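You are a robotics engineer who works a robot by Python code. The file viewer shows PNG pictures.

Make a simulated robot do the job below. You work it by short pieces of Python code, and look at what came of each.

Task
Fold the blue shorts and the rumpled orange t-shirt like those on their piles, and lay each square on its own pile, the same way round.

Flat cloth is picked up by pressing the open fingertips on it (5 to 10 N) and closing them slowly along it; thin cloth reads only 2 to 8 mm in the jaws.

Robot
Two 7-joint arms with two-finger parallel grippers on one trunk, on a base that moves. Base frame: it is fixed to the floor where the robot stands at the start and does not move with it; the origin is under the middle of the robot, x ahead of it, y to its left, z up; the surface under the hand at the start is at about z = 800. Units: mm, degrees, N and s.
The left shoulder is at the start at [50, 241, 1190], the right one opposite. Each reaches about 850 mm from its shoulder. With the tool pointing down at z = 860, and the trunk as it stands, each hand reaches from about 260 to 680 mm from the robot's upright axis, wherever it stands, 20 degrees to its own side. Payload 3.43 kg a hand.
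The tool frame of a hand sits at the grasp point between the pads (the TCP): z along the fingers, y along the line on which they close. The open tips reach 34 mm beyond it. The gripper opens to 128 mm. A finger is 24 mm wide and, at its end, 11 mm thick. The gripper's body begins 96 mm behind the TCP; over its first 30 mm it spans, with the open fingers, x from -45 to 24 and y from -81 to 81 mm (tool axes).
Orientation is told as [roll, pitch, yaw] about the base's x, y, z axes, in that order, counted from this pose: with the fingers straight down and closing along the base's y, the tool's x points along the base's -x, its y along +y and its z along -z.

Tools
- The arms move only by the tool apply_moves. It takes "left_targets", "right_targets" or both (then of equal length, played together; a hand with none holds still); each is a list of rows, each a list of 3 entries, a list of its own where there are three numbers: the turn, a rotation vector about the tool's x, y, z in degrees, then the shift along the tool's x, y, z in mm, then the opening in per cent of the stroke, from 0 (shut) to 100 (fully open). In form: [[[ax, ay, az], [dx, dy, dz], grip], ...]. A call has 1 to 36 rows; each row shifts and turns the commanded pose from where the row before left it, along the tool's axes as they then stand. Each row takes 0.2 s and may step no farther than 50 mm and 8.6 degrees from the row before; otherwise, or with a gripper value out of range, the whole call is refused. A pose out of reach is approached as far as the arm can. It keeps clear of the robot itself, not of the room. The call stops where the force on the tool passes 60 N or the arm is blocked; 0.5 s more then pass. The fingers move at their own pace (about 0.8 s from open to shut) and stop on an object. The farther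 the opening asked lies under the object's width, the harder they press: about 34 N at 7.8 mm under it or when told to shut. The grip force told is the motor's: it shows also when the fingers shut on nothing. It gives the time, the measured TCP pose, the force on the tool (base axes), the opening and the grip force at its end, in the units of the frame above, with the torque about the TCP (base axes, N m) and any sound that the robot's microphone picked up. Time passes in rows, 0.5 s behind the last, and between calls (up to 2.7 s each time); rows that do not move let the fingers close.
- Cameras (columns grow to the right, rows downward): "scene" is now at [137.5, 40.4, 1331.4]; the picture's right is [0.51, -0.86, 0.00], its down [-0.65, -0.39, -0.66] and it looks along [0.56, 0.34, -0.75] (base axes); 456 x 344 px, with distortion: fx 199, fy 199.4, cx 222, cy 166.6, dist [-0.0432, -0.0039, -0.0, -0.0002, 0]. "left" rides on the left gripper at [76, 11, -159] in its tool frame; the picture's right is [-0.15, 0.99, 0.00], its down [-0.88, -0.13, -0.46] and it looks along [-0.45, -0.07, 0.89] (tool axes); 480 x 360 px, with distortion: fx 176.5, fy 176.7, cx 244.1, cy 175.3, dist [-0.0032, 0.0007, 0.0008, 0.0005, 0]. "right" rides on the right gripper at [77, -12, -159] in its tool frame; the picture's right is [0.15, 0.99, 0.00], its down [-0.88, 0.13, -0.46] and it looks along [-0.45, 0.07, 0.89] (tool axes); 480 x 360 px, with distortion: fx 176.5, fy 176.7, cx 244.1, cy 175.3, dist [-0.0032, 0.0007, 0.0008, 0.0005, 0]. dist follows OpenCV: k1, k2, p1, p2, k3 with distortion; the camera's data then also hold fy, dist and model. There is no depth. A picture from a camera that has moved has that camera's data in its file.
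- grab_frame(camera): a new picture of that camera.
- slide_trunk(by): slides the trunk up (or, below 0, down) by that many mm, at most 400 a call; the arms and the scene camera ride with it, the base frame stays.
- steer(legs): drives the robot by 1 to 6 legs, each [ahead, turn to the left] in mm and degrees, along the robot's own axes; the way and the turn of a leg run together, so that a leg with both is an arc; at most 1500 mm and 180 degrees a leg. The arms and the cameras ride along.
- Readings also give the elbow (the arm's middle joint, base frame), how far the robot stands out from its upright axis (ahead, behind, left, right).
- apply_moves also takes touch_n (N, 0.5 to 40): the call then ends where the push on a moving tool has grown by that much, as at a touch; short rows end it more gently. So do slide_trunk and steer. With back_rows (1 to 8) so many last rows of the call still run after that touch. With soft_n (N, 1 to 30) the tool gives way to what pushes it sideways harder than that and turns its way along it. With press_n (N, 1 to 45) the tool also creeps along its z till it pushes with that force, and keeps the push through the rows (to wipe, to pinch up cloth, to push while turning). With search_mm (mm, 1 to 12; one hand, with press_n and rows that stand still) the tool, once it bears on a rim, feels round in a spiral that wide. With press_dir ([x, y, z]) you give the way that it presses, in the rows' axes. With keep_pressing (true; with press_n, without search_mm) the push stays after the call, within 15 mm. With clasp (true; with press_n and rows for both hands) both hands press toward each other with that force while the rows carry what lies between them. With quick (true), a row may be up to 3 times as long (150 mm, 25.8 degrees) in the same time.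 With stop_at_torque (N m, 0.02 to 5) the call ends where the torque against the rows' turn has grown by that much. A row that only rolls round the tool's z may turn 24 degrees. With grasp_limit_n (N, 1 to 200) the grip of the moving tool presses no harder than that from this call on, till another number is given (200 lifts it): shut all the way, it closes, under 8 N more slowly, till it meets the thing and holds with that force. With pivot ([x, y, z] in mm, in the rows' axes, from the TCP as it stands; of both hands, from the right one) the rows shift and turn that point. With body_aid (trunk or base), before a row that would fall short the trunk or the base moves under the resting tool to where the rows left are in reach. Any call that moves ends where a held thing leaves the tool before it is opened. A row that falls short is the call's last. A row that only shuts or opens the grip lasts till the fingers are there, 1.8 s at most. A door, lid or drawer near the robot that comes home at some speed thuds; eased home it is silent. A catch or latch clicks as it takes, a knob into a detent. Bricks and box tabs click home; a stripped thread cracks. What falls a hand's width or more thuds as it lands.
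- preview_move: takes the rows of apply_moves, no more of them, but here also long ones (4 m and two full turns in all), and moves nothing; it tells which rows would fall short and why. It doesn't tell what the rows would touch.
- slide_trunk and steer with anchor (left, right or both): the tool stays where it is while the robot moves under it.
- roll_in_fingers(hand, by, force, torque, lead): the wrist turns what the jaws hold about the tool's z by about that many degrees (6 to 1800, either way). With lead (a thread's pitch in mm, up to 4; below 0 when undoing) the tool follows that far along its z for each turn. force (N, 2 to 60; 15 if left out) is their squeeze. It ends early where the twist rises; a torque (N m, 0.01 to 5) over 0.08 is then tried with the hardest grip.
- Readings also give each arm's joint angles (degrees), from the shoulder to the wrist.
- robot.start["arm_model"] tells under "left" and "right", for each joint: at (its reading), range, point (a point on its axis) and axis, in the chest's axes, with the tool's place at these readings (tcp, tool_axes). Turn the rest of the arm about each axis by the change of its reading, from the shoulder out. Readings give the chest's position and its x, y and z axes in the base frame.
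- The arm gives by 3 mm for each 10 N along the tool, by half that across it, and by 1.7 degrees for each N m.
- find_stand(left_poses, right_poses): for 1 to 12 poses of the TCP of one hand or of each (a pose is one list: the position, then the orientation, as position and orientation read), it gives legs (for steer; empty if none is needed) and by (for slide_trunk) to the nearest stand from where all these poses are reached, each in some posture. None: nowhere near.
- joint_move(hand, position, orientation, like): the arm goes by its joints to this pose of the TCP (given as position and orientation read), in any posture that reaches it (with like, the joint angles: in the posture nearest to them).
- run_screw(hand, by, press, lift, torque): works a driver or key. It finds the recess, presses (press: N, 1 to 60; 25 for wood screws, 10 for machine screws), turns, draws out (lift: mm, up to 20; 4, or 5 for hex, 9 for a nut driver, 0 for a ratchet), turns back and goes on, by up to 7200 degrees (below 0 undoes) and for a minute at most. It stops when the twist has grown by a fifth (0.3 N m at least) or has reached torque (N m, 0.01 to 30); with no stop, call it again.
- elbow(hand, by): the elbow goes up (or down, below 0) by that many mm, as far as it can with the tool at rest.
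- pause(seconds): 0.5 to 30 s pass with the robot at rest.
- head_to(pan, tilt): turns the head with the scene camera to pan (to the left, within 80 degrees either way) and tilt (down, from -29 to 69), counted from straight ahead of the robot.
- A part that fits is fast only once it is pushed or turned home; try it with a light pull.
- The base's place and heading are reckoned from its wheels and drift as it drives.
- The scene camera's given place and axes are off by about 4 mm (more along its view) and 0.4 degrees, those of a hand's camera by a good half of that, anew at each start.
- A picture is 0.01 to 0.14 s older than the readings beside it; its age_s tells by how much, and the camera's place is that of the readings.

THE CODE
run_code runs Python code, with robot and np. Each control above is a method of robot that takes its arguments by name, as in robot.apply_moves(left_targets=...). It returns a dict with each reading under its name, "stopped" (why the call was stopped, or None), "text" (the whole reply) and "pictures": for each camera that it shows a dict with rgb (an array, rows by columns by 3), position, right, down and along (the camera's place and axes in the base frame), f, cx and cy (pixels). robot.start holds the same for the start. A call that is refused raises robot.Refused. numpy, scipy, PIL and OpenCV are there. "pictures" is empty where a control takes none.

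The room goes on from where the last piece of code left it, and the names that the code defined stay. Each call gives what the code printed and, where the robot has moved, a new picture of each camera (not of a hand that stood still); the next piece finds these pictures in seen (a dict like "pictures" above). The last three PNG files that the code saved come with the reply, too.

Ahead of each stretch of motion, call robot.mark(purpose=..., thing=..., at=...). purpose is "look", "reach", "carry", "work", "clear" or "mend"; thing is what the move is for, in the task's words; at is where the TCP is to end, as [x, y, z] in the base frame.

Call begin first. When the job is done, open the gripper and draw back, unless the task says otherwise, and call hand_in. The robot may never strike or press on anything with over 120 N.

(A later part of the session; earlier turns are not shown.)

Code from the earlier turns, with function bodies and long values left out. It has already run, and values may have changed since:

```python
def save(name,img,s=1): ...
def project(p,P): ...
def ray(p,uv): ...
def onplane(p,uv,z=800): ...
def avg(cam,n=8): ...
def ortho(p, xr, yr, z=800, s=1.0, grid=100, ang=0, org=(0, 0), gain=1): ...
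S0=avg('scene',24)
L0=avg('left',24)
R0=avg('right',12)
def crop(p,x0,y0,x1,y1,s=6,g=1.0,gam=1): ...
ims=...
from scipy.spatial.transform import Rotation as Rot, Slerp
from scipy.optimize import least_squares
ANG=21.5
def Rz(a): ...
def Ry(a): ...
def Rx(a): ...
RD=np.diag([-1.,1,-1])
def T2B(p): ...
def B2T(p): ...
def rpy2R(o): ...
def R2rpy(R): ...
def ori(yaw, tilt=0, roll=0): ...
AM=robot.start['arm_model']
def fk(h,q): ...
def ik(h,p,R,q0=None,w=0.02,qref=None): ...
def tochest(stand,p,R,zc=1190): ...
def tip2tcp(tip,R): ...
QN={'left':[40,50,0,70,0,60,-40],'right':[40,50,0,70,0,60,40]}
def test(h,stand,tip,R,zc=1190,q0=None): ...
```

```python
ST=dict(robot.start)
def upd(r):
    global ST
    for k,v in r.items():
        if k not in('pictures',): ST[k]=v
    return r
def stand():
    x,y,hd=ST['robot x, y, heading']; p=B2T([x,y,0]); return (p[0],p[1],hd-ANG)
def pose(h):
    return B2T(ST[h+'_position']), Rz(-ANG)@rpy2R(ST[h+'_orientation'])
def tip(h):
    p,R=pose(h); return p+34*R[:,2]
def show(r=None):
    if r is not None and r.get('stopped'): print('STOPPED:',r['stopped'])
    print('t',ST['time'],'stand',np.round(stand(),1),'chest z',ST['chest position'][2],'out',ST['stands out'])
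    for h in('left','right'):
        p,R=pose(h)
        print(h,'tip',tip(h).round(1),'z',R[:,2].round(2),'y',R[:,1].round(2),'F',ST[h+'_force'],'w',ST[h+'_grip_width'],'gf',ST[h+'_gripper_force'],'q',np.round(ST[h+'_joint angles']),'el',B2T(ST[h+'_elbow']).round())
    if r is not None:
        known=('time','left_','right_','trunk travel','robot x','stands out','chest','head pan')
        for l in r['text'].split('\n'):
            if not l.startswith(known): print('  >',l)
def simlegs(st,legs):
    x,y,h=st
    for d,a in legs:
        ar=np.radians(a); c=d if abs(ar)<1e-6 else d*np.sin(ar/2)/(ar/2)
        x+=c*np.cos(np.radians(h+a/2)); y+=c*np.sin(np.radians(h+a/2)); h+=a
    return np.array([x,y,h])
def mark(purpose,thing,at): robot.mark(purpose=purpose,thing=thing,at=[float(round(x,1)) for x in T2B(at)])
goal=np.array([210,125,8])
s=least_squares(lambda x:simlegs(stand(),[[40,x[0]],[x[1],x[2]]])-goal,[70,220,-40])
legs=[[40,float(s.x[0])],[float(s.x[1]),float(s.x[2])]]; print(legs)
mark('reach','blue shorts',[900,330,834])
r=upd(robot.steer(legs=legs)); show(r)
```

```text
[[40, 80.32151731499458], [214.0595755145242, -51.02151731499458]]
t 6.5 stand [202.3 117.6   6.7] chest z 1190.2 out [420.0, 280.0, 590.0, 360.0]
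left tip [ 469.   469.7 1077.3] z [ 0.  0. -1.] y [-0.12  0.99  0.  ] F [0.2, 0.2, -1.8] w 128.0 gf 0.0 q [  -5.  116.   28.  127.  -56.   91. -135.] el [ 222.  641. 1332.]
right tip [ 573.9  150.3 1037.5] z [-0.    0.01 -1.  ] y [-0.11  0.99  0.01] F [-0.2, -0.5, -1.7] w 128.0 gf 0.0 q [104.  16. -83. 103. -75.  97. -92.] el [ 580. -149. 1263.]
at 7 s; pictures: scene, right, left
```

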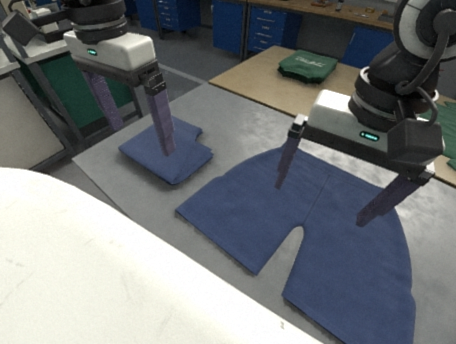

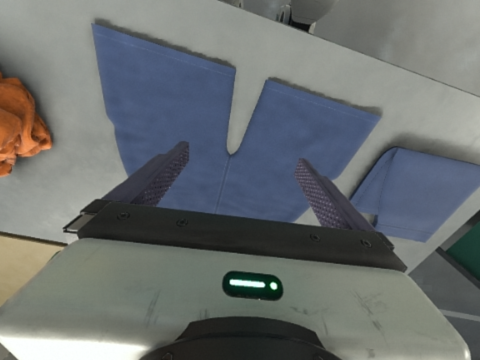

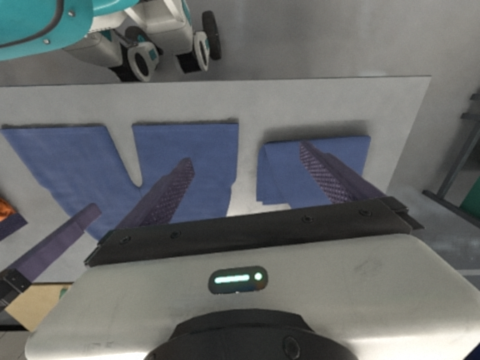

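```python
S1=avg('scene',16);L1=avg('left',16);R1=avg('right',16)
def O(p,ur,vr,z=803,s=1.1,g=1.3,grid=50): return ortho(p,ur,vr,z=z,s=s,ang=ANG,gain=g,grid=grid)
for n,p in zip('abc',(S1,L1,R1)): save(n+'.png',O(p,(330,1030),(-250,950)))
for p in (S1,L1,R1): print(B2T(p['position']).round(1))
```

```text
[ 334.   175.7 1331.4]
[ 390.8  472.7 1270.8]
[ 499.   129.8 1229.7]
at 7 s; pictures: a.png, b.png, c.png
```

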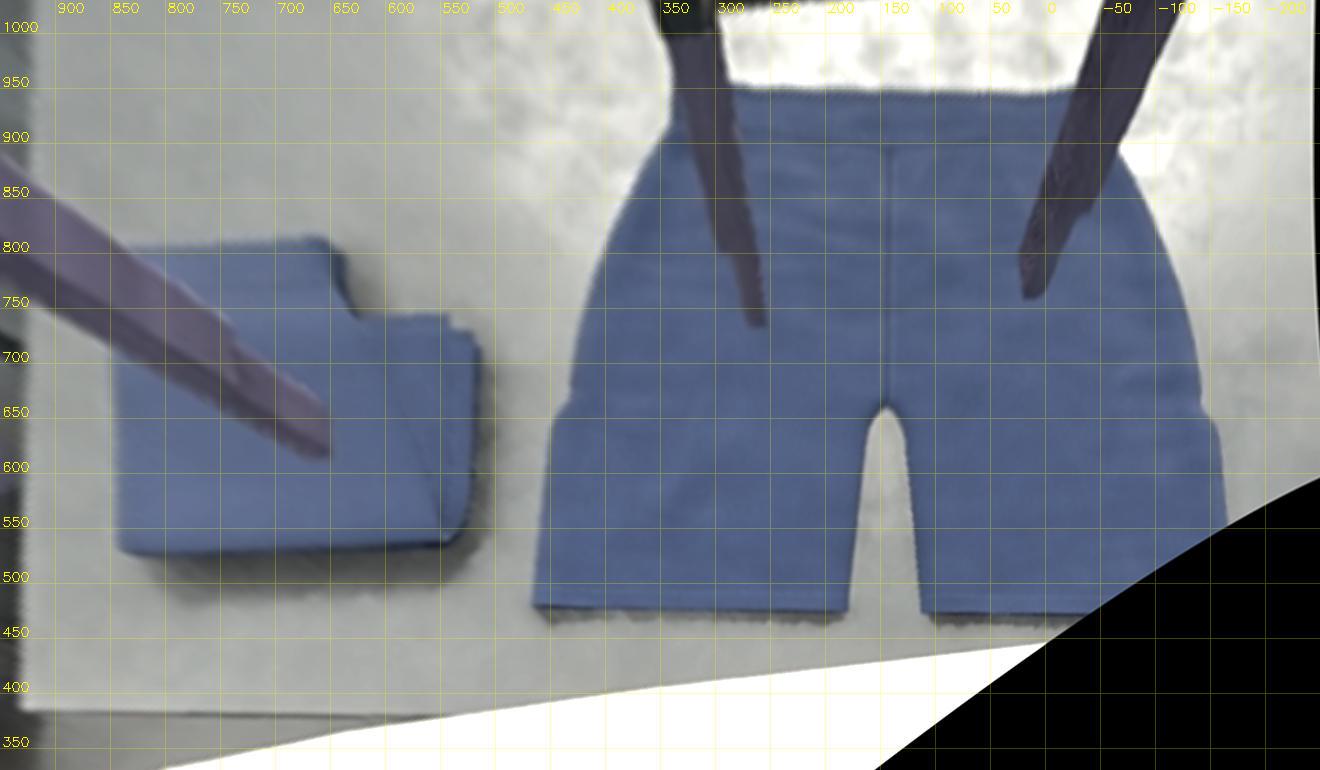

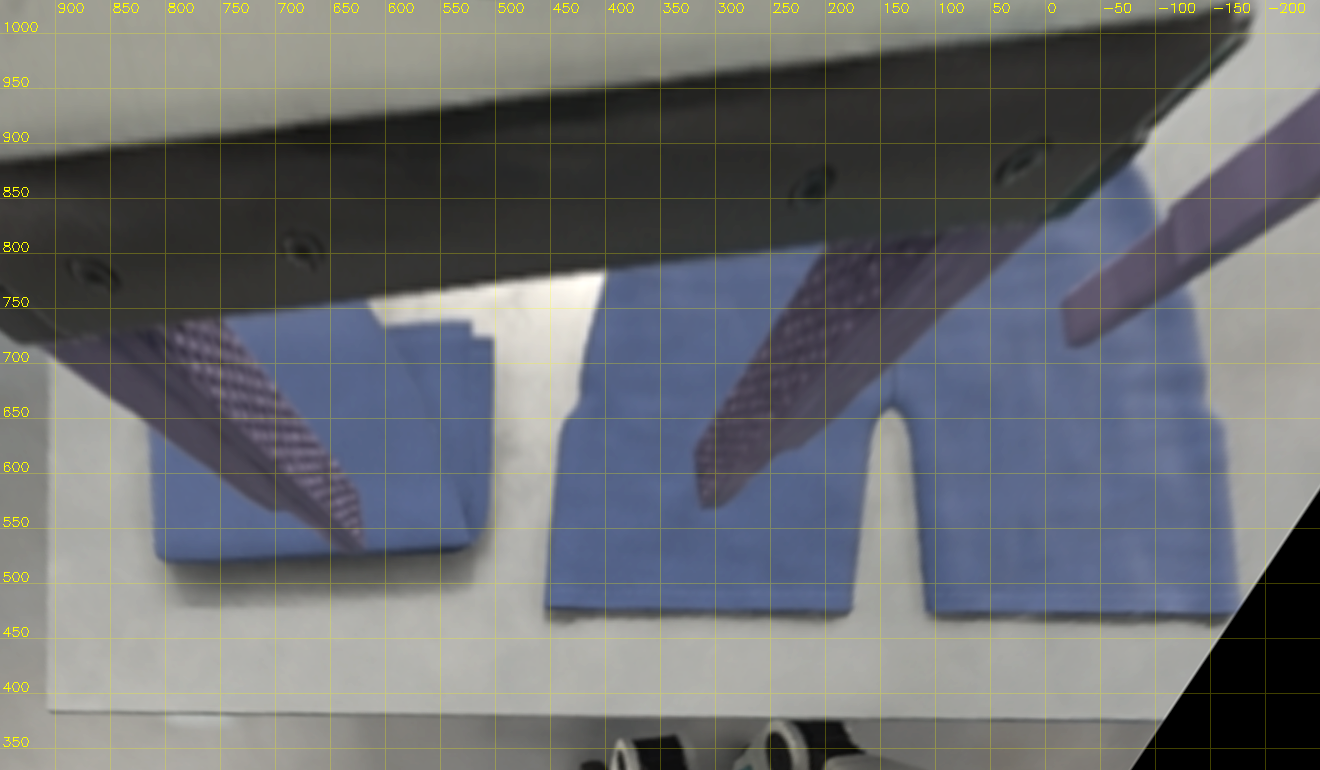

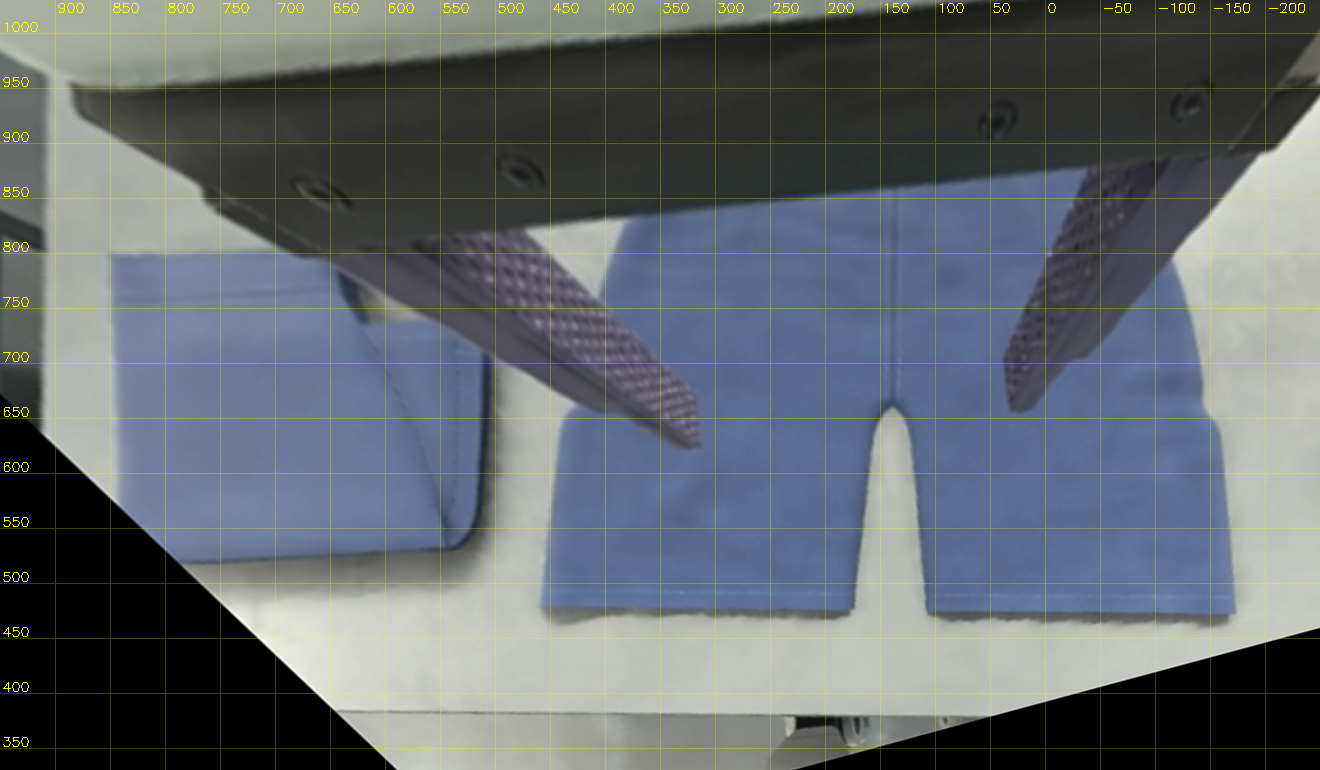

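```python
from scipy.interpolate import PchipInterpolator, CubicSpline
GR={'left':100.,'right':100.}
def dense(h,wps,start=None,M=400):
    # wps: list of (tip,R,grip_mm[,t]); returns dense tcp path over t in 0..1
    p0,R0_=pose(h) if start is None else start[:2]
    tips=[p0+34*R0_[:,2]]+[np.array(w[0],float) for w in wps]
    Rs=[R0_]+[w[1] for w in wps]
    gs=[GR[h] if start is None else start[2]]+[w[2]/1.28 for w in wps]
    if len(wps[0])>3: ts=np.array([0]+[w[3] for w in wps],float)
    else:
        d=[max(np.linalg.norm(tips[i+1]-tips[i]),5*np.degrees(Rot.from_matrix(Rs[i].T@Rs[i+1]).magnitude()),1e-2) for i in range(len(wps))]
        ts=np.r_[0,np.cumsum(d)]
    ts=ts/ts[-1]
    f=PchipInterpolator(ts,np.array(tips)) if len(ts)>2 else (lambda t:np.array(tips[0])+np.asarray(t)[:,None]*(tips[1]-tips[0]))
    sl=Slerp(ts,Rot.from_matrix(np.array(Rs)))
    def ev(t):
        t=np.clip(t,0,1); R=sl(t).as_matrix(); return f(t)-34*R[:,:,2],R,np.interp(t,ts,gs)
    return ev
def rows_of(P,R,G):
    out=[]
    for i in range(1,len(P)):
        rv=np.degrees(Rot.from_matrix(R[i-1].T@R[i]).as_rotvec()); d=R[i-1].T@(P[i]-P[i-1])
        out.append([[float(x) for x in rv],[float(x) for x in d],float(np.clip(G[i],0,100))])
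    return out
def plan(L=None,R=None,step=40,rot=7.5,ease=True,starts={},nmin=1):
    evs={h:dense(h,w,starts.get(h)) for h,w in(('left',L),('right',R)) if w}
    t=np.linspace(0,1,601); cost=np.zeros(600)
    for h,ev in evs.items():
        P,RR,G=ev(t)
        c=np.maximum(np.linalg.norm(np.diff(P,axis=0),axis=1)/step,np.degrees((Rot.from_matrix(RR[:-1]).inv()*Rot.from_matrix(RR[1:])).magnitude())/rot)
        cost=np.maximum(cost,c)
    cs=np.r_[0,np.cumsum(cost+1e-9)]
    n=max(nmin,int(np.ceil(cs[-1]+(1.0 if ease and cs[-1]>1.5 else 0))))
    w=np.ones(n)
    if ease and cs[-1]>1.5 and n>2: w[0]=w[-1]=.5
    tt=np.interp(np.r_[0,np.cumsum(w)]/w.sum()*cs[-1],cs,t)
    return {h+'_targets':rows_of(*ev(tt)) for h,ev in evs.items()}
def run(rows,**kw):
    n=len(next(iter(rows.values()))); k=int(np.ceil(n/36)); m=int(np.ceil(n/k))
    for i in range(0,n,m):
        part={a:b[i:i+m] for a,b in rows.items()}
        r=upd(robot.apply_moves(**part,**kw))
        for a,b in part.items(): GR[a[:-8]]=b[-1][2]
        if r['stopped']: break
    return r
def go(L=None,R=None,step=40,rot=7.5,ease=True,nmin=1,quiet=False,**kw):
    r=run(plan(L,R,step,rot,ease,nmin=nmin),**kw)
    if not quiet: show(r)
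    return r
def prev(L=None,R=None,step=40,rot=7.5,**kw):
    rows=plan(L,R,step,rot,**kw); n=len(next(iter(rows.values())))
    if n>36:
        f=n/34; rows=plan(L,R,step*f,rot*f,**kw)
    r=robot.preview_move(**rows); print(n,'rows:',r['text']); return r
RL=ori(0,32); RR_=ori(-90,-35)
LW=[((700,420,1010),ori(3,18),90,.5),((905,312,870),RL,55,1)]
RW=[((560,240,1000),ori(-45,-14),90,.5),((520,438,860),RR_,50,1)]
r=prev(LW,RW); print(r.keys())
LW2=LW+[((915,312,805),RL,55,1.2)];RW2=RW+[((520,438,808),RR_,50,1.2)]
r=prev(LW2,RW2)
```

```text
16 rows: left hand would fall short: row 12, 13, 14, 15, 16 (row 12: joint 1, 2 at its end (1 is at the shoulder); short by 26.0 mm and 1.0 degrees; another posture of the arm reaches the last pose; with body_aid the robot looks for a place from which the rows are in reach)
dict_keys(['stopped', 'text', 'left hand would fall short', 'pictures'])
17 rows: left hand would fall short: row 11, 12, 13, 14, 15, 16, 17 (row 11: joint 1, 2 at its end (1 is at the shoulder); short by 24.0 mm and 1.0 degrees; another posture of the arm reaches the last pose; with body_aid the robot looks for a place from which the rows are in reach)
at 7 s; pictures: scene
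```

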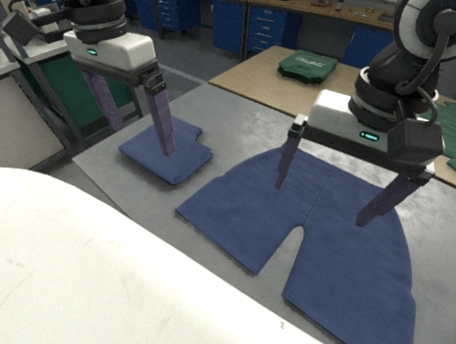

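```python
def family(h,stand_,tip_,R,zc=1190,q3s=None):
    p,Rc=tochest(stand_,tip2tcp(tip_,R),R,zc); m=AM[h]; lo,hi=np.array(m['range']).T
    sg=1 if h=='left' else -1; res=[]
    for q3 in (q3s if q3s is not None else range(-140,141,20)):
        for s0 in ([60,20,q3,60,0,-60,0],[60,20,q3,60,90,60,0],[60,20,q3,60,-90,60,0],[60,20,q3,60,90,-60,0],[60,20,q3,60,-90,-60,0]):
            def f(x):
                q=np.r_[x[:2],q3,x[2:]]; pp,RR,_=fk(h,q)
                return np.r_[pp-p,200*Rot.from_matrix(RR@Rc.T).as_rotvec()]
            idx=[0,1,3,4,5,6]
            s=least_squares(f,np.array(s0,float)[idx],bounds=(lo[idx],hi[idx]),max_nfev=40)
            if np.linalg.norm(s.fun)<1:
                q=np.r_[s.x[:2],q3,s.x[2:]]
                if not any(np.abs(q-o).max()<3 for o in res):
                    res.append(q); pts=fk(h,q)[2]
                    print(q.round(),'el',(Rz(stand_[2])@pts[3]+[stand_[0],stand_[1],zc]).round())
    return res
_=family('left',stand(),(915,312,805),RL)
print('end');_=family('left',(202,118,-20),(915,-25,820),ori(-10,35))
print('right');_=family('right',stand(),(520,438,808),RR_,q3s=[-130,-110,-90,-70])
print('right end');_=family('right',(202,118,-20),(520,-165,825),ori(-90,-60),q3s=[-110,-90,-70,-50,-30])
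```

```text
[  92.    4. -140.   49.  103.  -30.   45.] el [ 531.  407. 1188.]
[  92.    4. -140.   49.  -77.   30. -135.] el [ 531.  407. 1188.]
[  86.    9. -120.   49.   83.  -39.   46.] el [ 525.  432. 1157.]
[  86.    9. -120.   49.  -97.   39. -134.] el [ 525.  431. 1158.]
[  78.   12. -100.   49.   67.  -47.   43.] el [ 516.  443. 1123.]
[  78.   12. -100.   49. -113.   47. -137.] el [ 516.  443. 1123.]
[ 70.  12. -80.  49.  52. -54.  37.] el [ 506.  442. 1087.]
[  70.   12.  -80.   49. -128.   54. -143.] el [ 506.  442. 1087.]
[ 62.   9. -60.  49.  38. -60.  30.] el [ 495.  428. 1053.]
[  62.    9.  -60.   49. -142.   60. -150.] el [ 495.  428. 1053.]
[ 55.   4. -40.  49.  23. -65.  22.] el [ 485.  401. 1026.]
[ 51.  -4. -20.  49.   7. -67.  12.] el [ 477.  365. 1010.]
[ 49. -13.   0.  49.  -9. -67.   2.] el [ 472.  324. 1008.]
[ 51. -21.  20.  49. -25. -64.  -8.] el [ 473.  286. 1021.]
[ 51. -21.  20.  49. 155.  64. 172.] el [ 472.  286. 1020.]
end
[  95.    1. -140.   55.   85.  -39.   80.] el [ 620.  212. 1202.]
[  95.    0. -140.   55.  -95.   39. -100.] el [ 619.  212. 1202.]
[  88.    7. -120.   55.   68.  -49.   77.] el [ 629.  240. 1167.]
[  88.    7. -120.   55. -112.   49. -103.] el [ 629.  240. 1167.]
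[  79.   10. -100.   55.   53.  -58.   71.] el [ 627.  257. 1126.]
[  79.   10. -100.   55. -127.   58. -109.] el [ 627.  257. 1126.]
[ 69.  10. -80.  55.  39. -64.  63.] el [ 616.  261. 1084.]
[  69.   10.  -80.   55. -141.   64. -117.] el [ 616.  261. 1084.]
[ 60.   7. -60.  55.  24. -69.  54.] el [ 596.  252. 1045.]
[  60.    7.  -60.   55. -156.   69. -126.] el [ 596.  252. 1045.]
[ 53.   0. -40.  55.   8. -72.  44.] el [ 569.  230. 1014.]
[ 48.  -8. -20.  55.  -9. -72.  33.] el [538. 197. 998.]
[ 46. -18.   0.  55. -26. -69.  22.] el [509. 158. 999.]
right
[  98.  -23. -130.   80.   88.  -16. -152.] el [ 541.   50. 1218.]
[  98.  -23. -130.   80.  -92.   16.   28.] el [ 541.   50. 1218.]
[  80.  -12. -110.   80.   71.  -37. -161.] el [ 561.    2. 1129.]
[  80.  -12. -110.   80. -109.   37.   19.] el [ 561.    3. 1129.]
[  61.   -9.  -90.   80. -124.   55.    7.] el [ 534.  -17. 1041.]
[  41.  -12.  -70.   80. -140.   70.   -7.] el [472.  -8. 971.]
right end
[  74.   52. -110.   77.  -25.   68. -117.] el [ 271. -412. 1127.]
[  74.   52. -110.   77.  155.  -68.   63.] el [ 271. -412. 1127.]
[  62.   53.  -90.   77.  -38.   72. -110.] el [ 251. -409. 1095.]
[ 62.  53. -90.  77. 142. -72.  70.] el [ 251. -409. 1095.]
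[ 49.  52. -70.  77. 131. -78.  76.] el [ 237. -399. 1061.]
[  49.   52.  -70.   77.  -49.   78. -104.] el [ 237. -399. 1061.]
[ 37.  48. -50.  77. 119. -85.  81.] el [ 227. -381. 1024.]
[ 37.  48. -50.  77. -61.  85. -99.] el [ 227. -381. 1024.]
[ 28.  40. -30.  77. 106. -95.  85.] el [ 224. -350.  983.]
[ 28.  40. -30.  77. -74.  95. -95.] el [ 224. -350.  983.]
at 7 s; pictures: none, as the robot has not moved
```

```python
def jmove(h,tip_,R,like=None,quiet=False):
    kw={} if like is None else {'like':[float(x) for x in like]}
    r=upd(robot.joint_move(hand=h,position=[float(x) for x in T2B(tip2tcp(tip_,R))],orientation=[float(x) for x in R2rpy(Rz(ANG)@R)],**kw))
    if not quiet: show(r)
    return r
def simj(h,q1,n=8):
    st=stand(); q0=np.array(ST[h+'_joint angles'])
    for t in np.linspace(0,1,n):
        p,R,pts=fk(h,q0+(q1-q0)*t); W=lambda x:(Rz(st[2])@x+[st[0],st[1],ST['chest position'][2]]).round()
        print(W(p+34*R[:,2]),(Rz(st[2])@R[:,2]).round(2),W(pts[3]))
q=test('left',stand(),(885,315,885),RL,q0=[84,11,-112,55,-105,43,-136])
simj('left',q)
mark('reach','blue shorts',tip2tcp((915,312,803),RL))
r=jmove('left',(885,315,885),RL,q)
```

```text
left err 0.0 [  93.   20. -111.   69. -106.   50. -127.] elbow [ 509.  485. 1200.] wrist [ 742.  315. 1114.]
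[ 469.  468. 1077.] [-0. -0. -1.] [ 223.  639. 1332.]
[ 522.  507. 1054.] [ 0.17 -0.21 -0.96] [ 198.  664. 1261.]
[ 577.  522. 1006.] [ 0.28 -0.37 -0.89] [ 210.  673. 1186.]
[638. 493. 945.] [ 0.32 -0.46 -0.83] [ 258.  665. 1127.]
[698. 430. 891.] [ 0.3  -0.49 -0.82] [ 327.  641. 1097.]
[753. 361. 855.] [ 0.29 -0.42 -0.86] [ 403.  601. 1102.]
[810. 318. 846.] [ 0.35 -0.24 -0.91] [ 469.  548. 1140.]
[885. 315. 885.] [ 0.53 -0.   -0.85] [ 509.  485. 1201.]
t 10.9 stand [202.5 117.7   6.7] chest z 1189.8 out [720.0, 280.0, 400.0, 360.0]
left tip [885.4 314.8 884.8] z [ 0.53  0.   -0.85] y [0. 1. 0.] F [-1.5, -2.2, 0.2] w 128.0 gf 0.1 q [  93.   20. -110.   69. -107.   51. -127.] el [ 510.  486. 1197.]
right tip [ 573.8  150.2 1037.3] z [-0.    0.01 -1.  ] y [-0.11  0.99  0.01] F [-0.3, -0.3, -0.2] w 128.0 gf 0.1 q [104.  16. -83. 103. -75.  97. -92.] el [ 580. -149. 1263.]
at 11 s; pictures: scene, left
```

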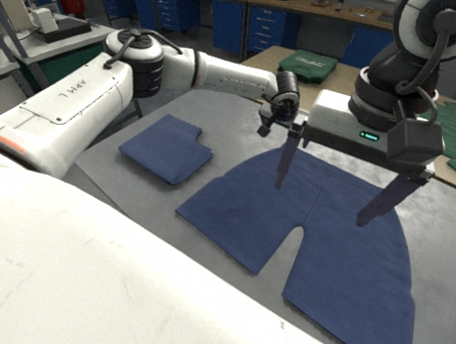

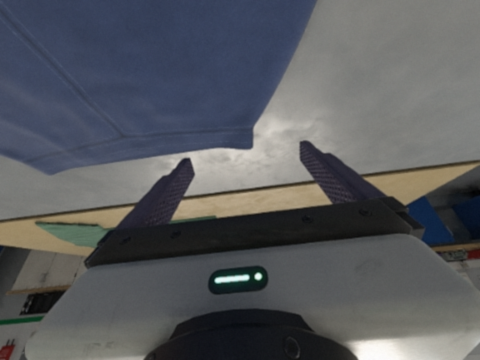

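```python
S2=avg('scene',16);L2=avg('left',8)
save('a.png',O(L2,(700,1020),(-100,450),s=2,z=805))
save('b.png',np.hstack([O(p,(450,830),(460,860),s=1.6,z=840,g=1.6) for p in (S2,R1)]))
RW=[((555,250,990),ori(-45,-14),90,.5),((520,438,850),RR_,50,1)]
LW=[((905,314,850),RL,56,1)]
r=prev(LW,RW)
r=prev(LW+[((915,312,805),RL,55,1.2)],RW+[((520,438,808),RR_,50,1.2)])
```

```text
15 rows: every row is in reach
17 rows: every row is in reach
at 11 s; pictures: scene, a.png, b.png
```

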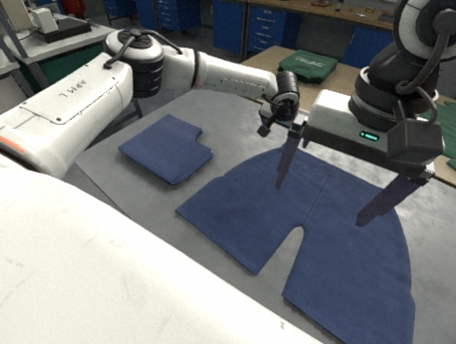

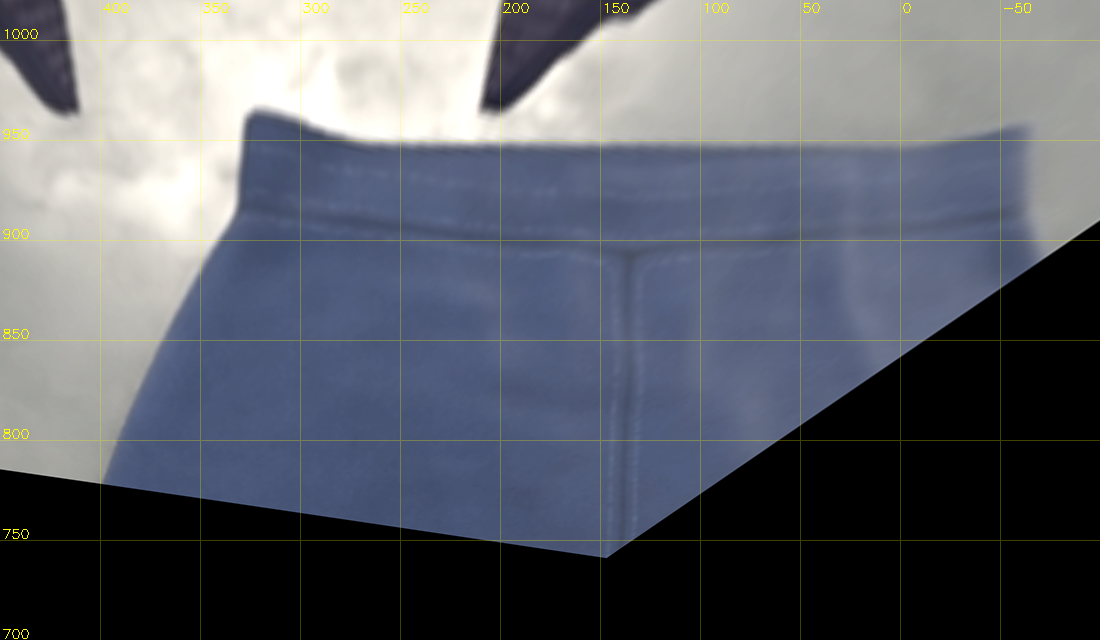

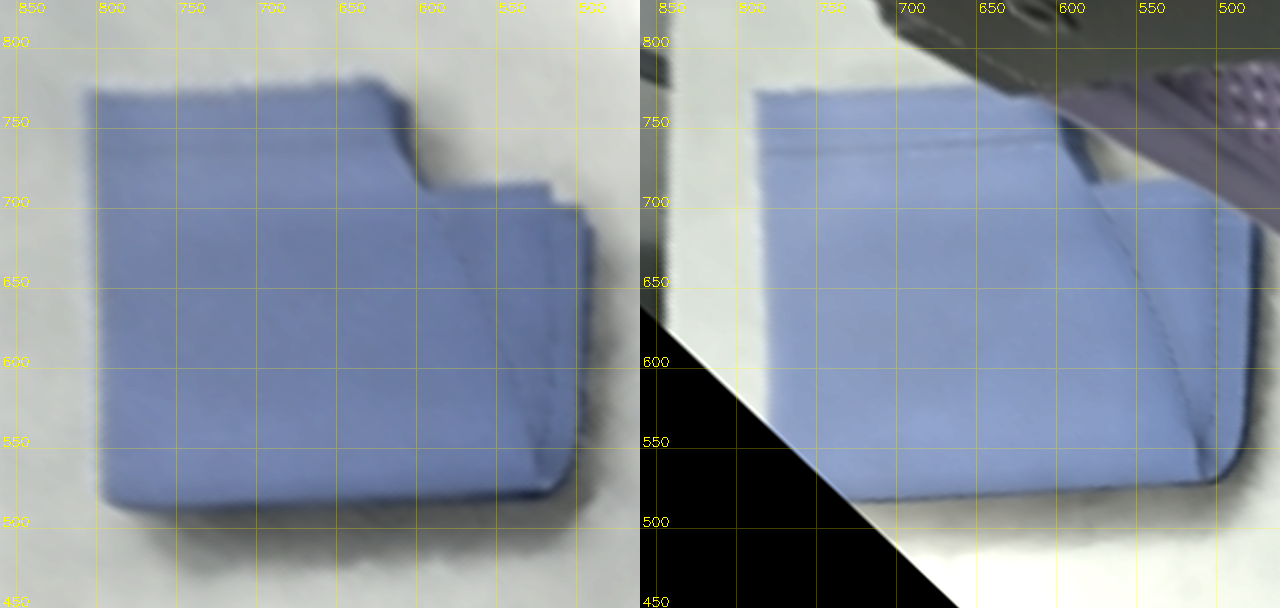

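```python
mark('reach','blue shorts',tip2tcp((520,438,808),RR_))
RW=[((555,250,990),ori(-45,-14),90,.5),((520,438,842),RR_,50,1)]
LW=[((912,302,850),RL,54,1)]
r=go(LW,RW)
```

```text
t 14.4 stand [202.5 117.7   6.7] chest z 1189.3 out [740.0, 280.0, 360.0, 300.0]
left tip [911.8 301.9 849.6] z [ 0.53 -0.   -0.85] y [0. 1. 0.] F [0.5, -1.3, 0.3] w 53.9 gf 0.1 q [  87.   12. -109.   55. -104.   48. -133.] el [ 522.  449. 1168.]
right tip [520.2 438.6 842.3] z [ 0.    0.58 -0.82] y [1. 0. 0.] F [0.3, -1.8, -0.7] w 50.0 gf 0.1 q [  79.  -10. -102.   84. -110.   44.   18.] el [ 565.   -7. 1126.]
  > left joints allow a turn about the tool's z of: [40.0, -250.0]
  > right joints allow a turn about the tool's z of: [180.0, -190.0]
at 14 s; pictures: scene, right, left
```

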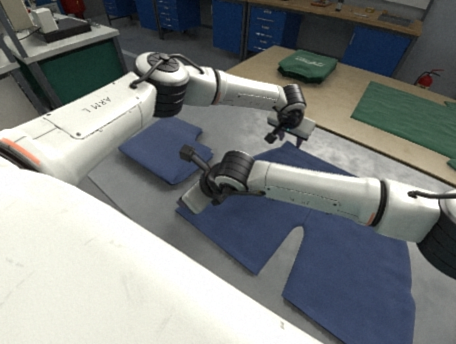

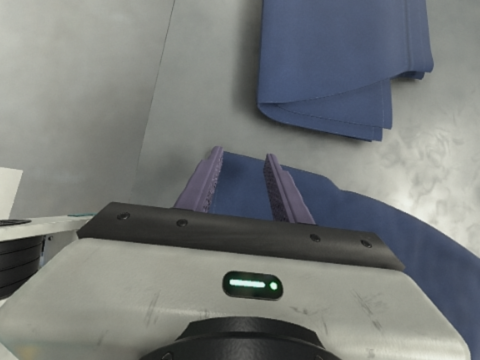

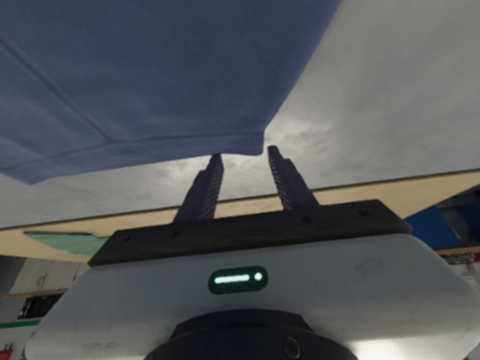

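```python
R3=avg('right',12)
save('a.png',crop(R3,230,0,460,160,6,1.6))
save('b.png',O(R3,(400,850),(350,850),s=2,z=803,g=1.4))
print(B2T(R3['position']))
```

```text
[ 508.35692127  390.13296527 1043.5       ]
at 14 s; pictures: a.png, b.png
```

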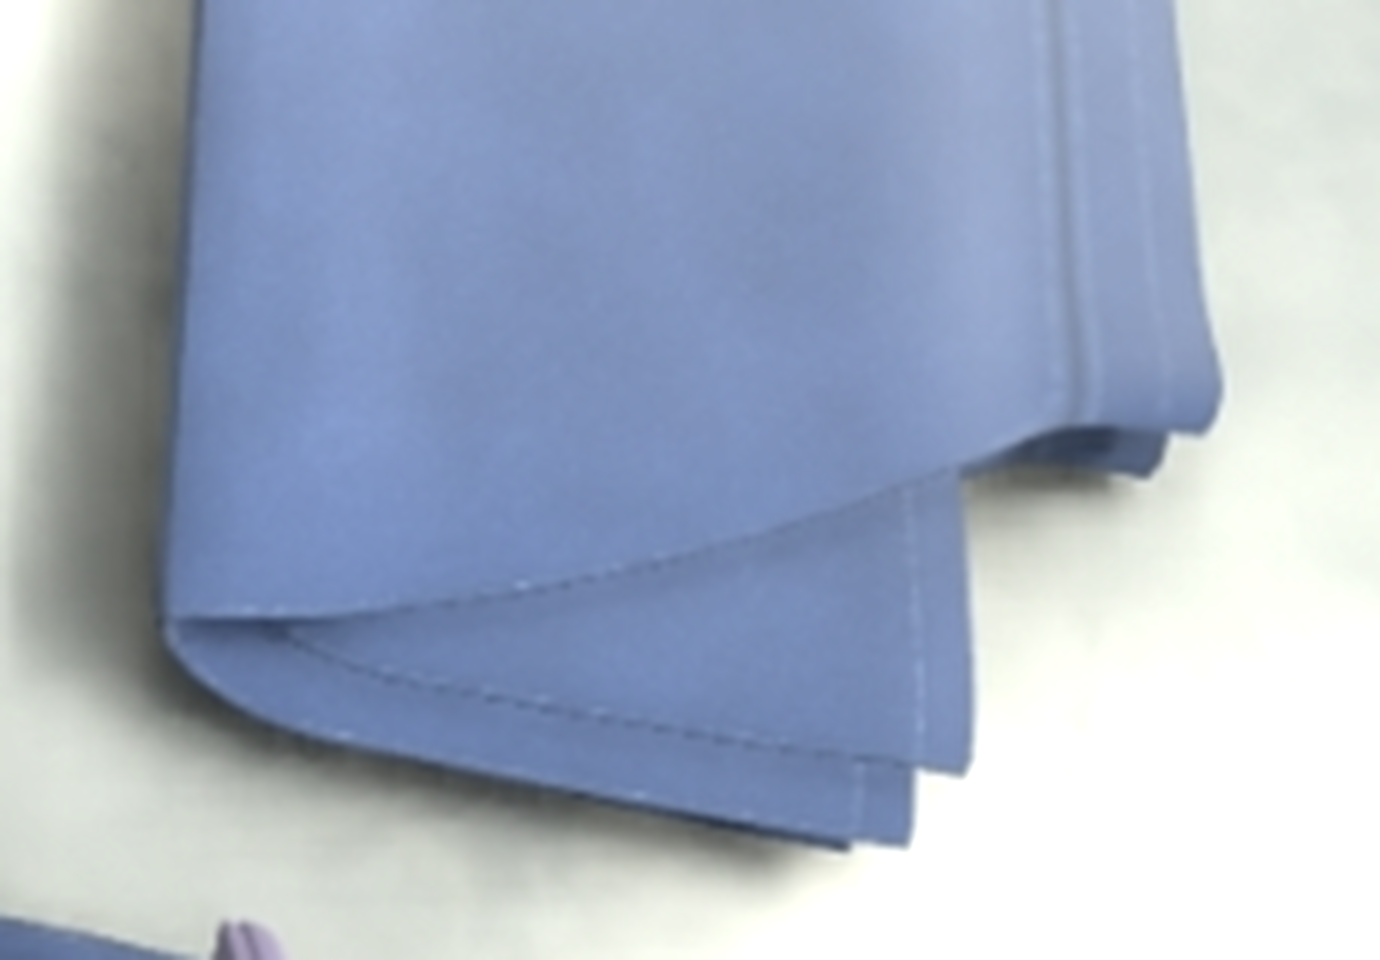

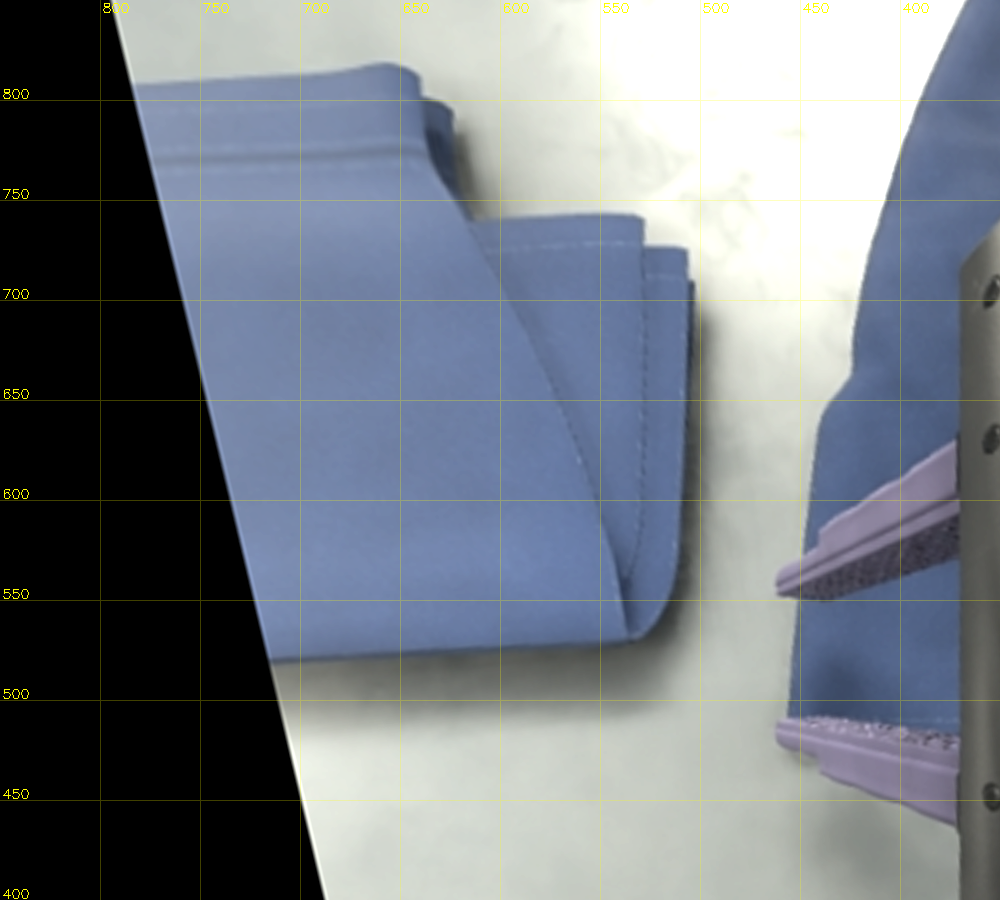

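```python
def down(h,dz,touch=6,step=6):
    p,R=pose(h); n=int(np.ceil(dz/step)); d=R.T@np.array([0,0,-dz/n])
    r=upd(robot.apply_moves(**{h+'_targets':[[[0,0,0],[float(x) for x in d],GR[h]]]*n},touch_n=touch)); show(r); return r
r=down('right',45)
```

```text
STOPPED: stopped in row 8 (right hand): the force on the tool changed by as much as was asked; the commanded pose now lies on the row's line, as far along as the tool got
t 16.6 stand [202.5 117.7   6.7] chest z 1189.2 out [740.0, 280.0, 360.0, 300.0]
left tip [911.5 301.7 849.7] z [ 0.53 -0.   -0.85] y [0. 1. 0.] F [0.0, -0.9, 1.3] w 53.9 gf 0.1 q [  87.   12. -109.   55. -104.   48. -133.] el [ 522.  449. 1168.]
right tip [520.4 439.  810.2] z [ 0.    0.58 -0.82] y [1. 0. 0.] F [-0.3, -1.4, 1.0] w 50.0 gf 0.1 q [  75.  -11. -105.   81. -113.   42.   17.] el [ 559.   -5. 1107.]
  > right joints allow a turn about the tool's z of: [180.0, -130.0]
  > stopped in row 8 (right hand): the force on the tool changed by as much as was asked; the commanded pose now lies on the row's line, as far along as the tool got
at 17 s; pictures: scene, right
```

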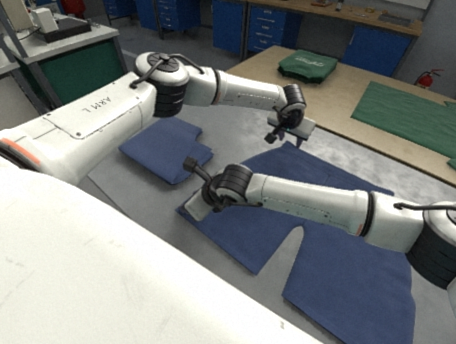

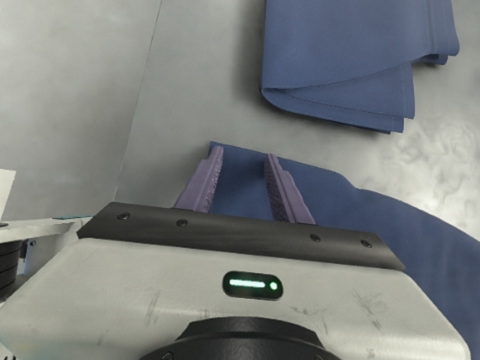

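```python
def pinch(hs,press=7,mm_per_row=5,pre=3,vertical=True,final=0):
    if isinstance(hs,str): hs=[hs]
    n=int(np.ceil(max(GR[h] for h in hs)*1.28/mm_per_row)); kw={}
    for h in hs:
        gs=[GR[h]]*pre+list(np.linspace(GR[h],final,n+1)[1:])+[final]*2
        kw[h+'_targets']=[[[0,0,0],[0,0,0],float(g)] for g in gs]
    if vertical: kw['press_dir']=[float(x) for x in pose(hs[0])[1].T@np.array([0,0,-1.])]
    r=upd(robot.apply_moves(press_n=press,**kw))
    for h in hs: GR[h]=final
    show(r); return r
mark('work','blue shorts',tip2tcp((520,438,808),RR_))
r=pinch('right')
save('a.png',crop(avg('right',4),150,100,350,240,5,1.5))
```

```text
t 20.2 stand [202.5 117.7   6.7] chest z 1189.3 out [740.0, 280.0, 360.0, 300.0]
left tip [911.5 301.7 849.9] z [ 0.53 -0.   -0.85] y [0. 1. 0.] F [-0.2, -0.6, 3.1] w 53.9 gf 0.0 q [  87.   12. -109.   55. -104.   48. -133.] el [ 522.  449. 1168.]
right tip [521.2 438.4 809.7] z [ 0.01  0.58 -0.82] y [1.   0.   0.01] F [0.5, -2.6, 7.0] w 8.3 gf 31.1 q [  75.  -10. -105.   81. -114.   42.   17.] el [ 559.   -6. 1106.]
  > right joints allow a turn about the tool's z of: [180.0, -130.0]
at 20 s; pictures: scene, right, a.png
```

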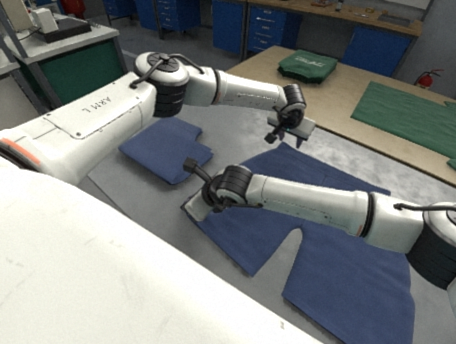

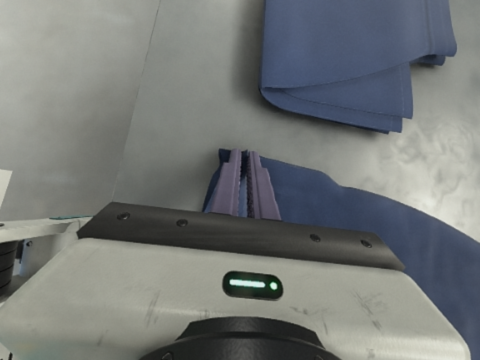

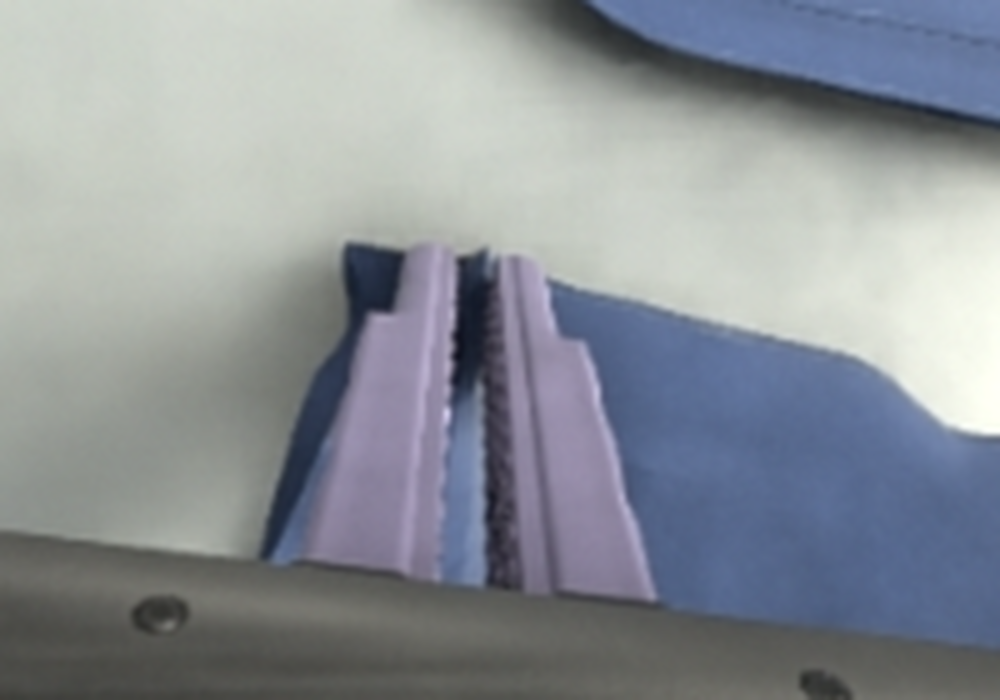

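```python
L3=avg('left',6);S3=avg('scene',8)
save('a.png',O(L3,(780,1020),(150,450),s=3,z=806))
save('b.png',crop(S3,160,160,320,300,6,1.6))
```

```text
at 20 s; pictures: a.png, b.png
```

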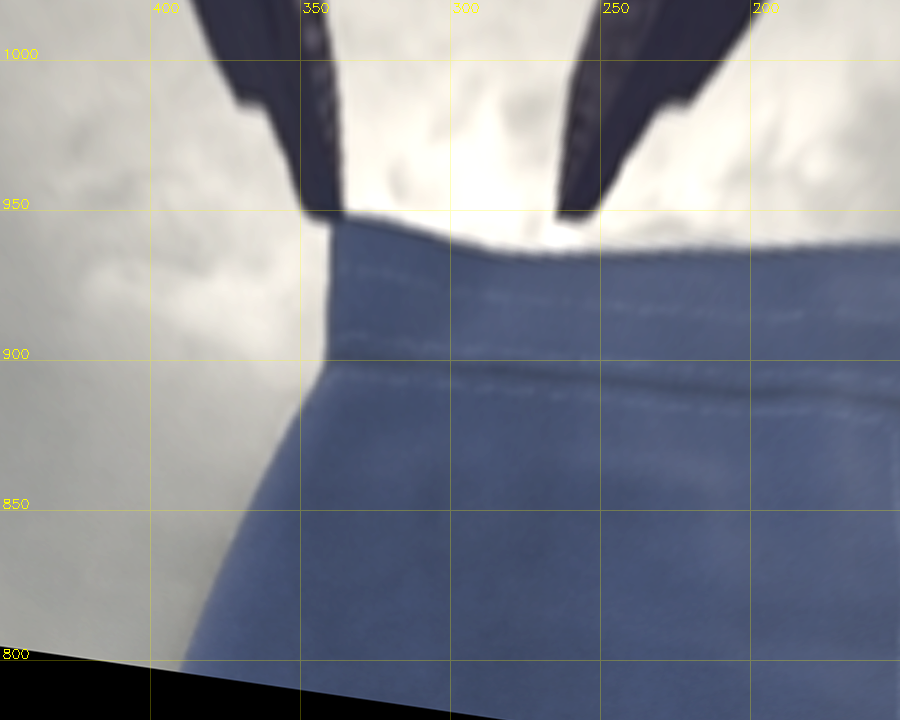

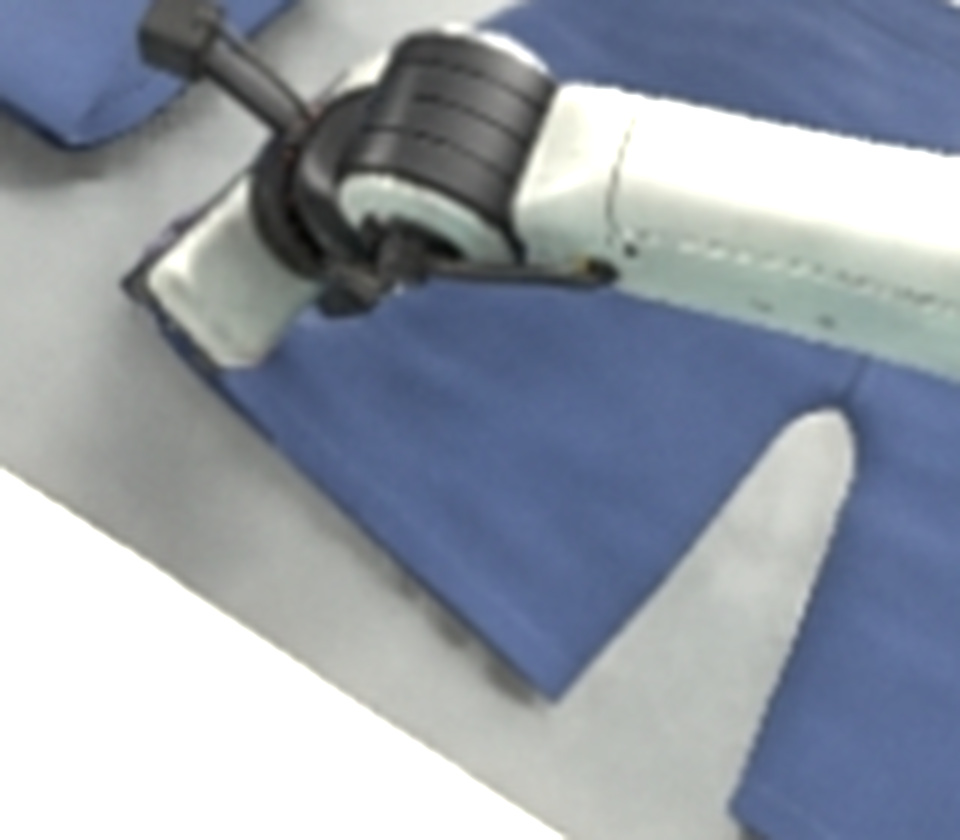

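```python
mark('reach','blue shorts',tip2tcp((916,309,808),RL))
r=go(L=[((916,309,826),RL,54)],step=20,quiet=True)
r=down('left',28)
if r['stopped'] and tip('left')[2]<816:
    mark('work','blue shorts',pose('left')[0])
    r=pinch('left')
L4=avg('left',4)
save('a.png',crop(L4,140,80,360,230,5,1.8))
```

```text
STOPPED: stopped in row 5 (left hand): the force on the tool changed by as much as was asked; the commanded pose now lies on the row's line, as far along as the tool got
t 22.7 stand [202.5 117.7   6.7] chest z 1189.2 out [740.0, 280.0, 350.0, 300.0]
left tip [916.5 308.3 809.2] z [ 0.53 -0.   -0.85] y [0. 1. 0.] F [-0.9, -0.6, 4.0] w 53.7 gf 0.0 q [  82.   10. -110.   48. -105.   44. -136.] el [ 522.  437. 1141.]
right tip [522.1 438.1 810.1] z [ 0.01  0.58 -0.82] y [ 1.   -0.    0.01] F [-0.2, -1.5, 1.5] w 7.7 gf 28.6 q [  75.  -10. -105.   81. -114.   42.   18.] el [ 560.   -7. 1107.]
  > left joints allow a turn about the tool's z of: [30.0, -280.0]
  > stopped in row 5 (left hand): the force on the tool changed by as much as was asked; the commanded pose now lies on the row's line, as far along as the tool got
t 31.7 stand [202.5 117.7   6.7] chest z 1189.3 out [740.0, 280.0, 350.0, 300.0]
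left tip [916.7 308.2 809.3] z [ 0.54 -0.   -0.84] y [ 0.  1. -0.] F [0.0, -0.1, 7.3] w 6.8 gf 8.7 q [  82.   11. -110.   49. -105.   43. -135.] el [ 522.  438. 1141.]
right tip [521.7 437.8 810.2] z [ 0.01  0.58 -0.82] y [ 1.   -0.    0.01] F [-0.1, -1.4, 1.2] w 7.7 gf 28.7 q [  75.  -10. -105.   81. -114.   42.   18.] el [ 560.   -7. 1107.]
  > left joints allow a turn about the tool's z of: [30.0, -280.0]
at 32 s; pictures: scene, left, a.png
```

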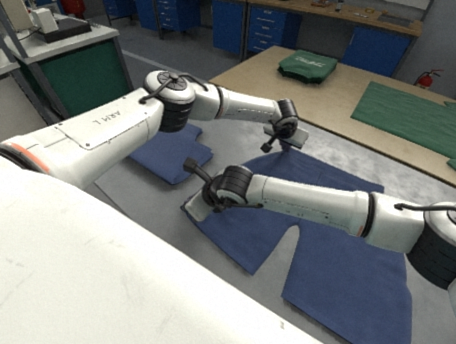

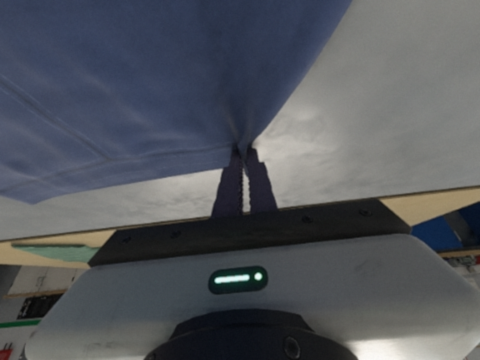

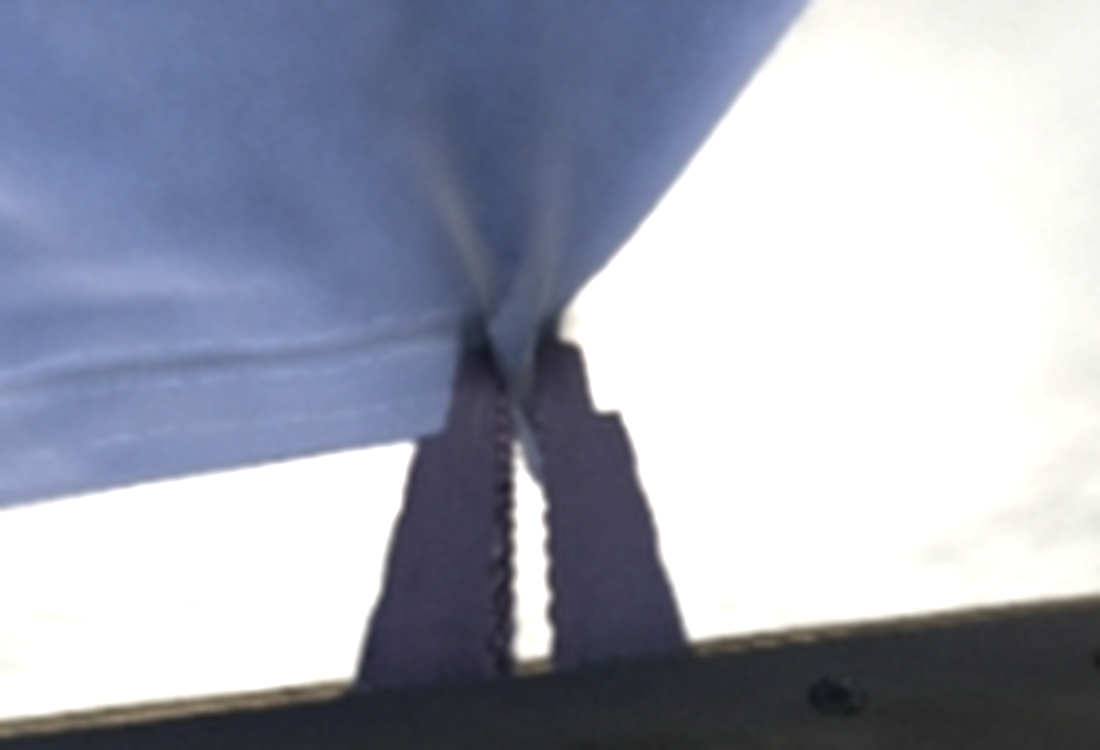

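```python
S4=avg('scene',8)
save('a.png',O(S4,(380,1020),(-250,550),s=1.6,z=804))
save('b.png',O(L4,(700,1020),(-100,450),s=2,z=805))
```

```text
at 32 s; pictures: a.png, b.png
```

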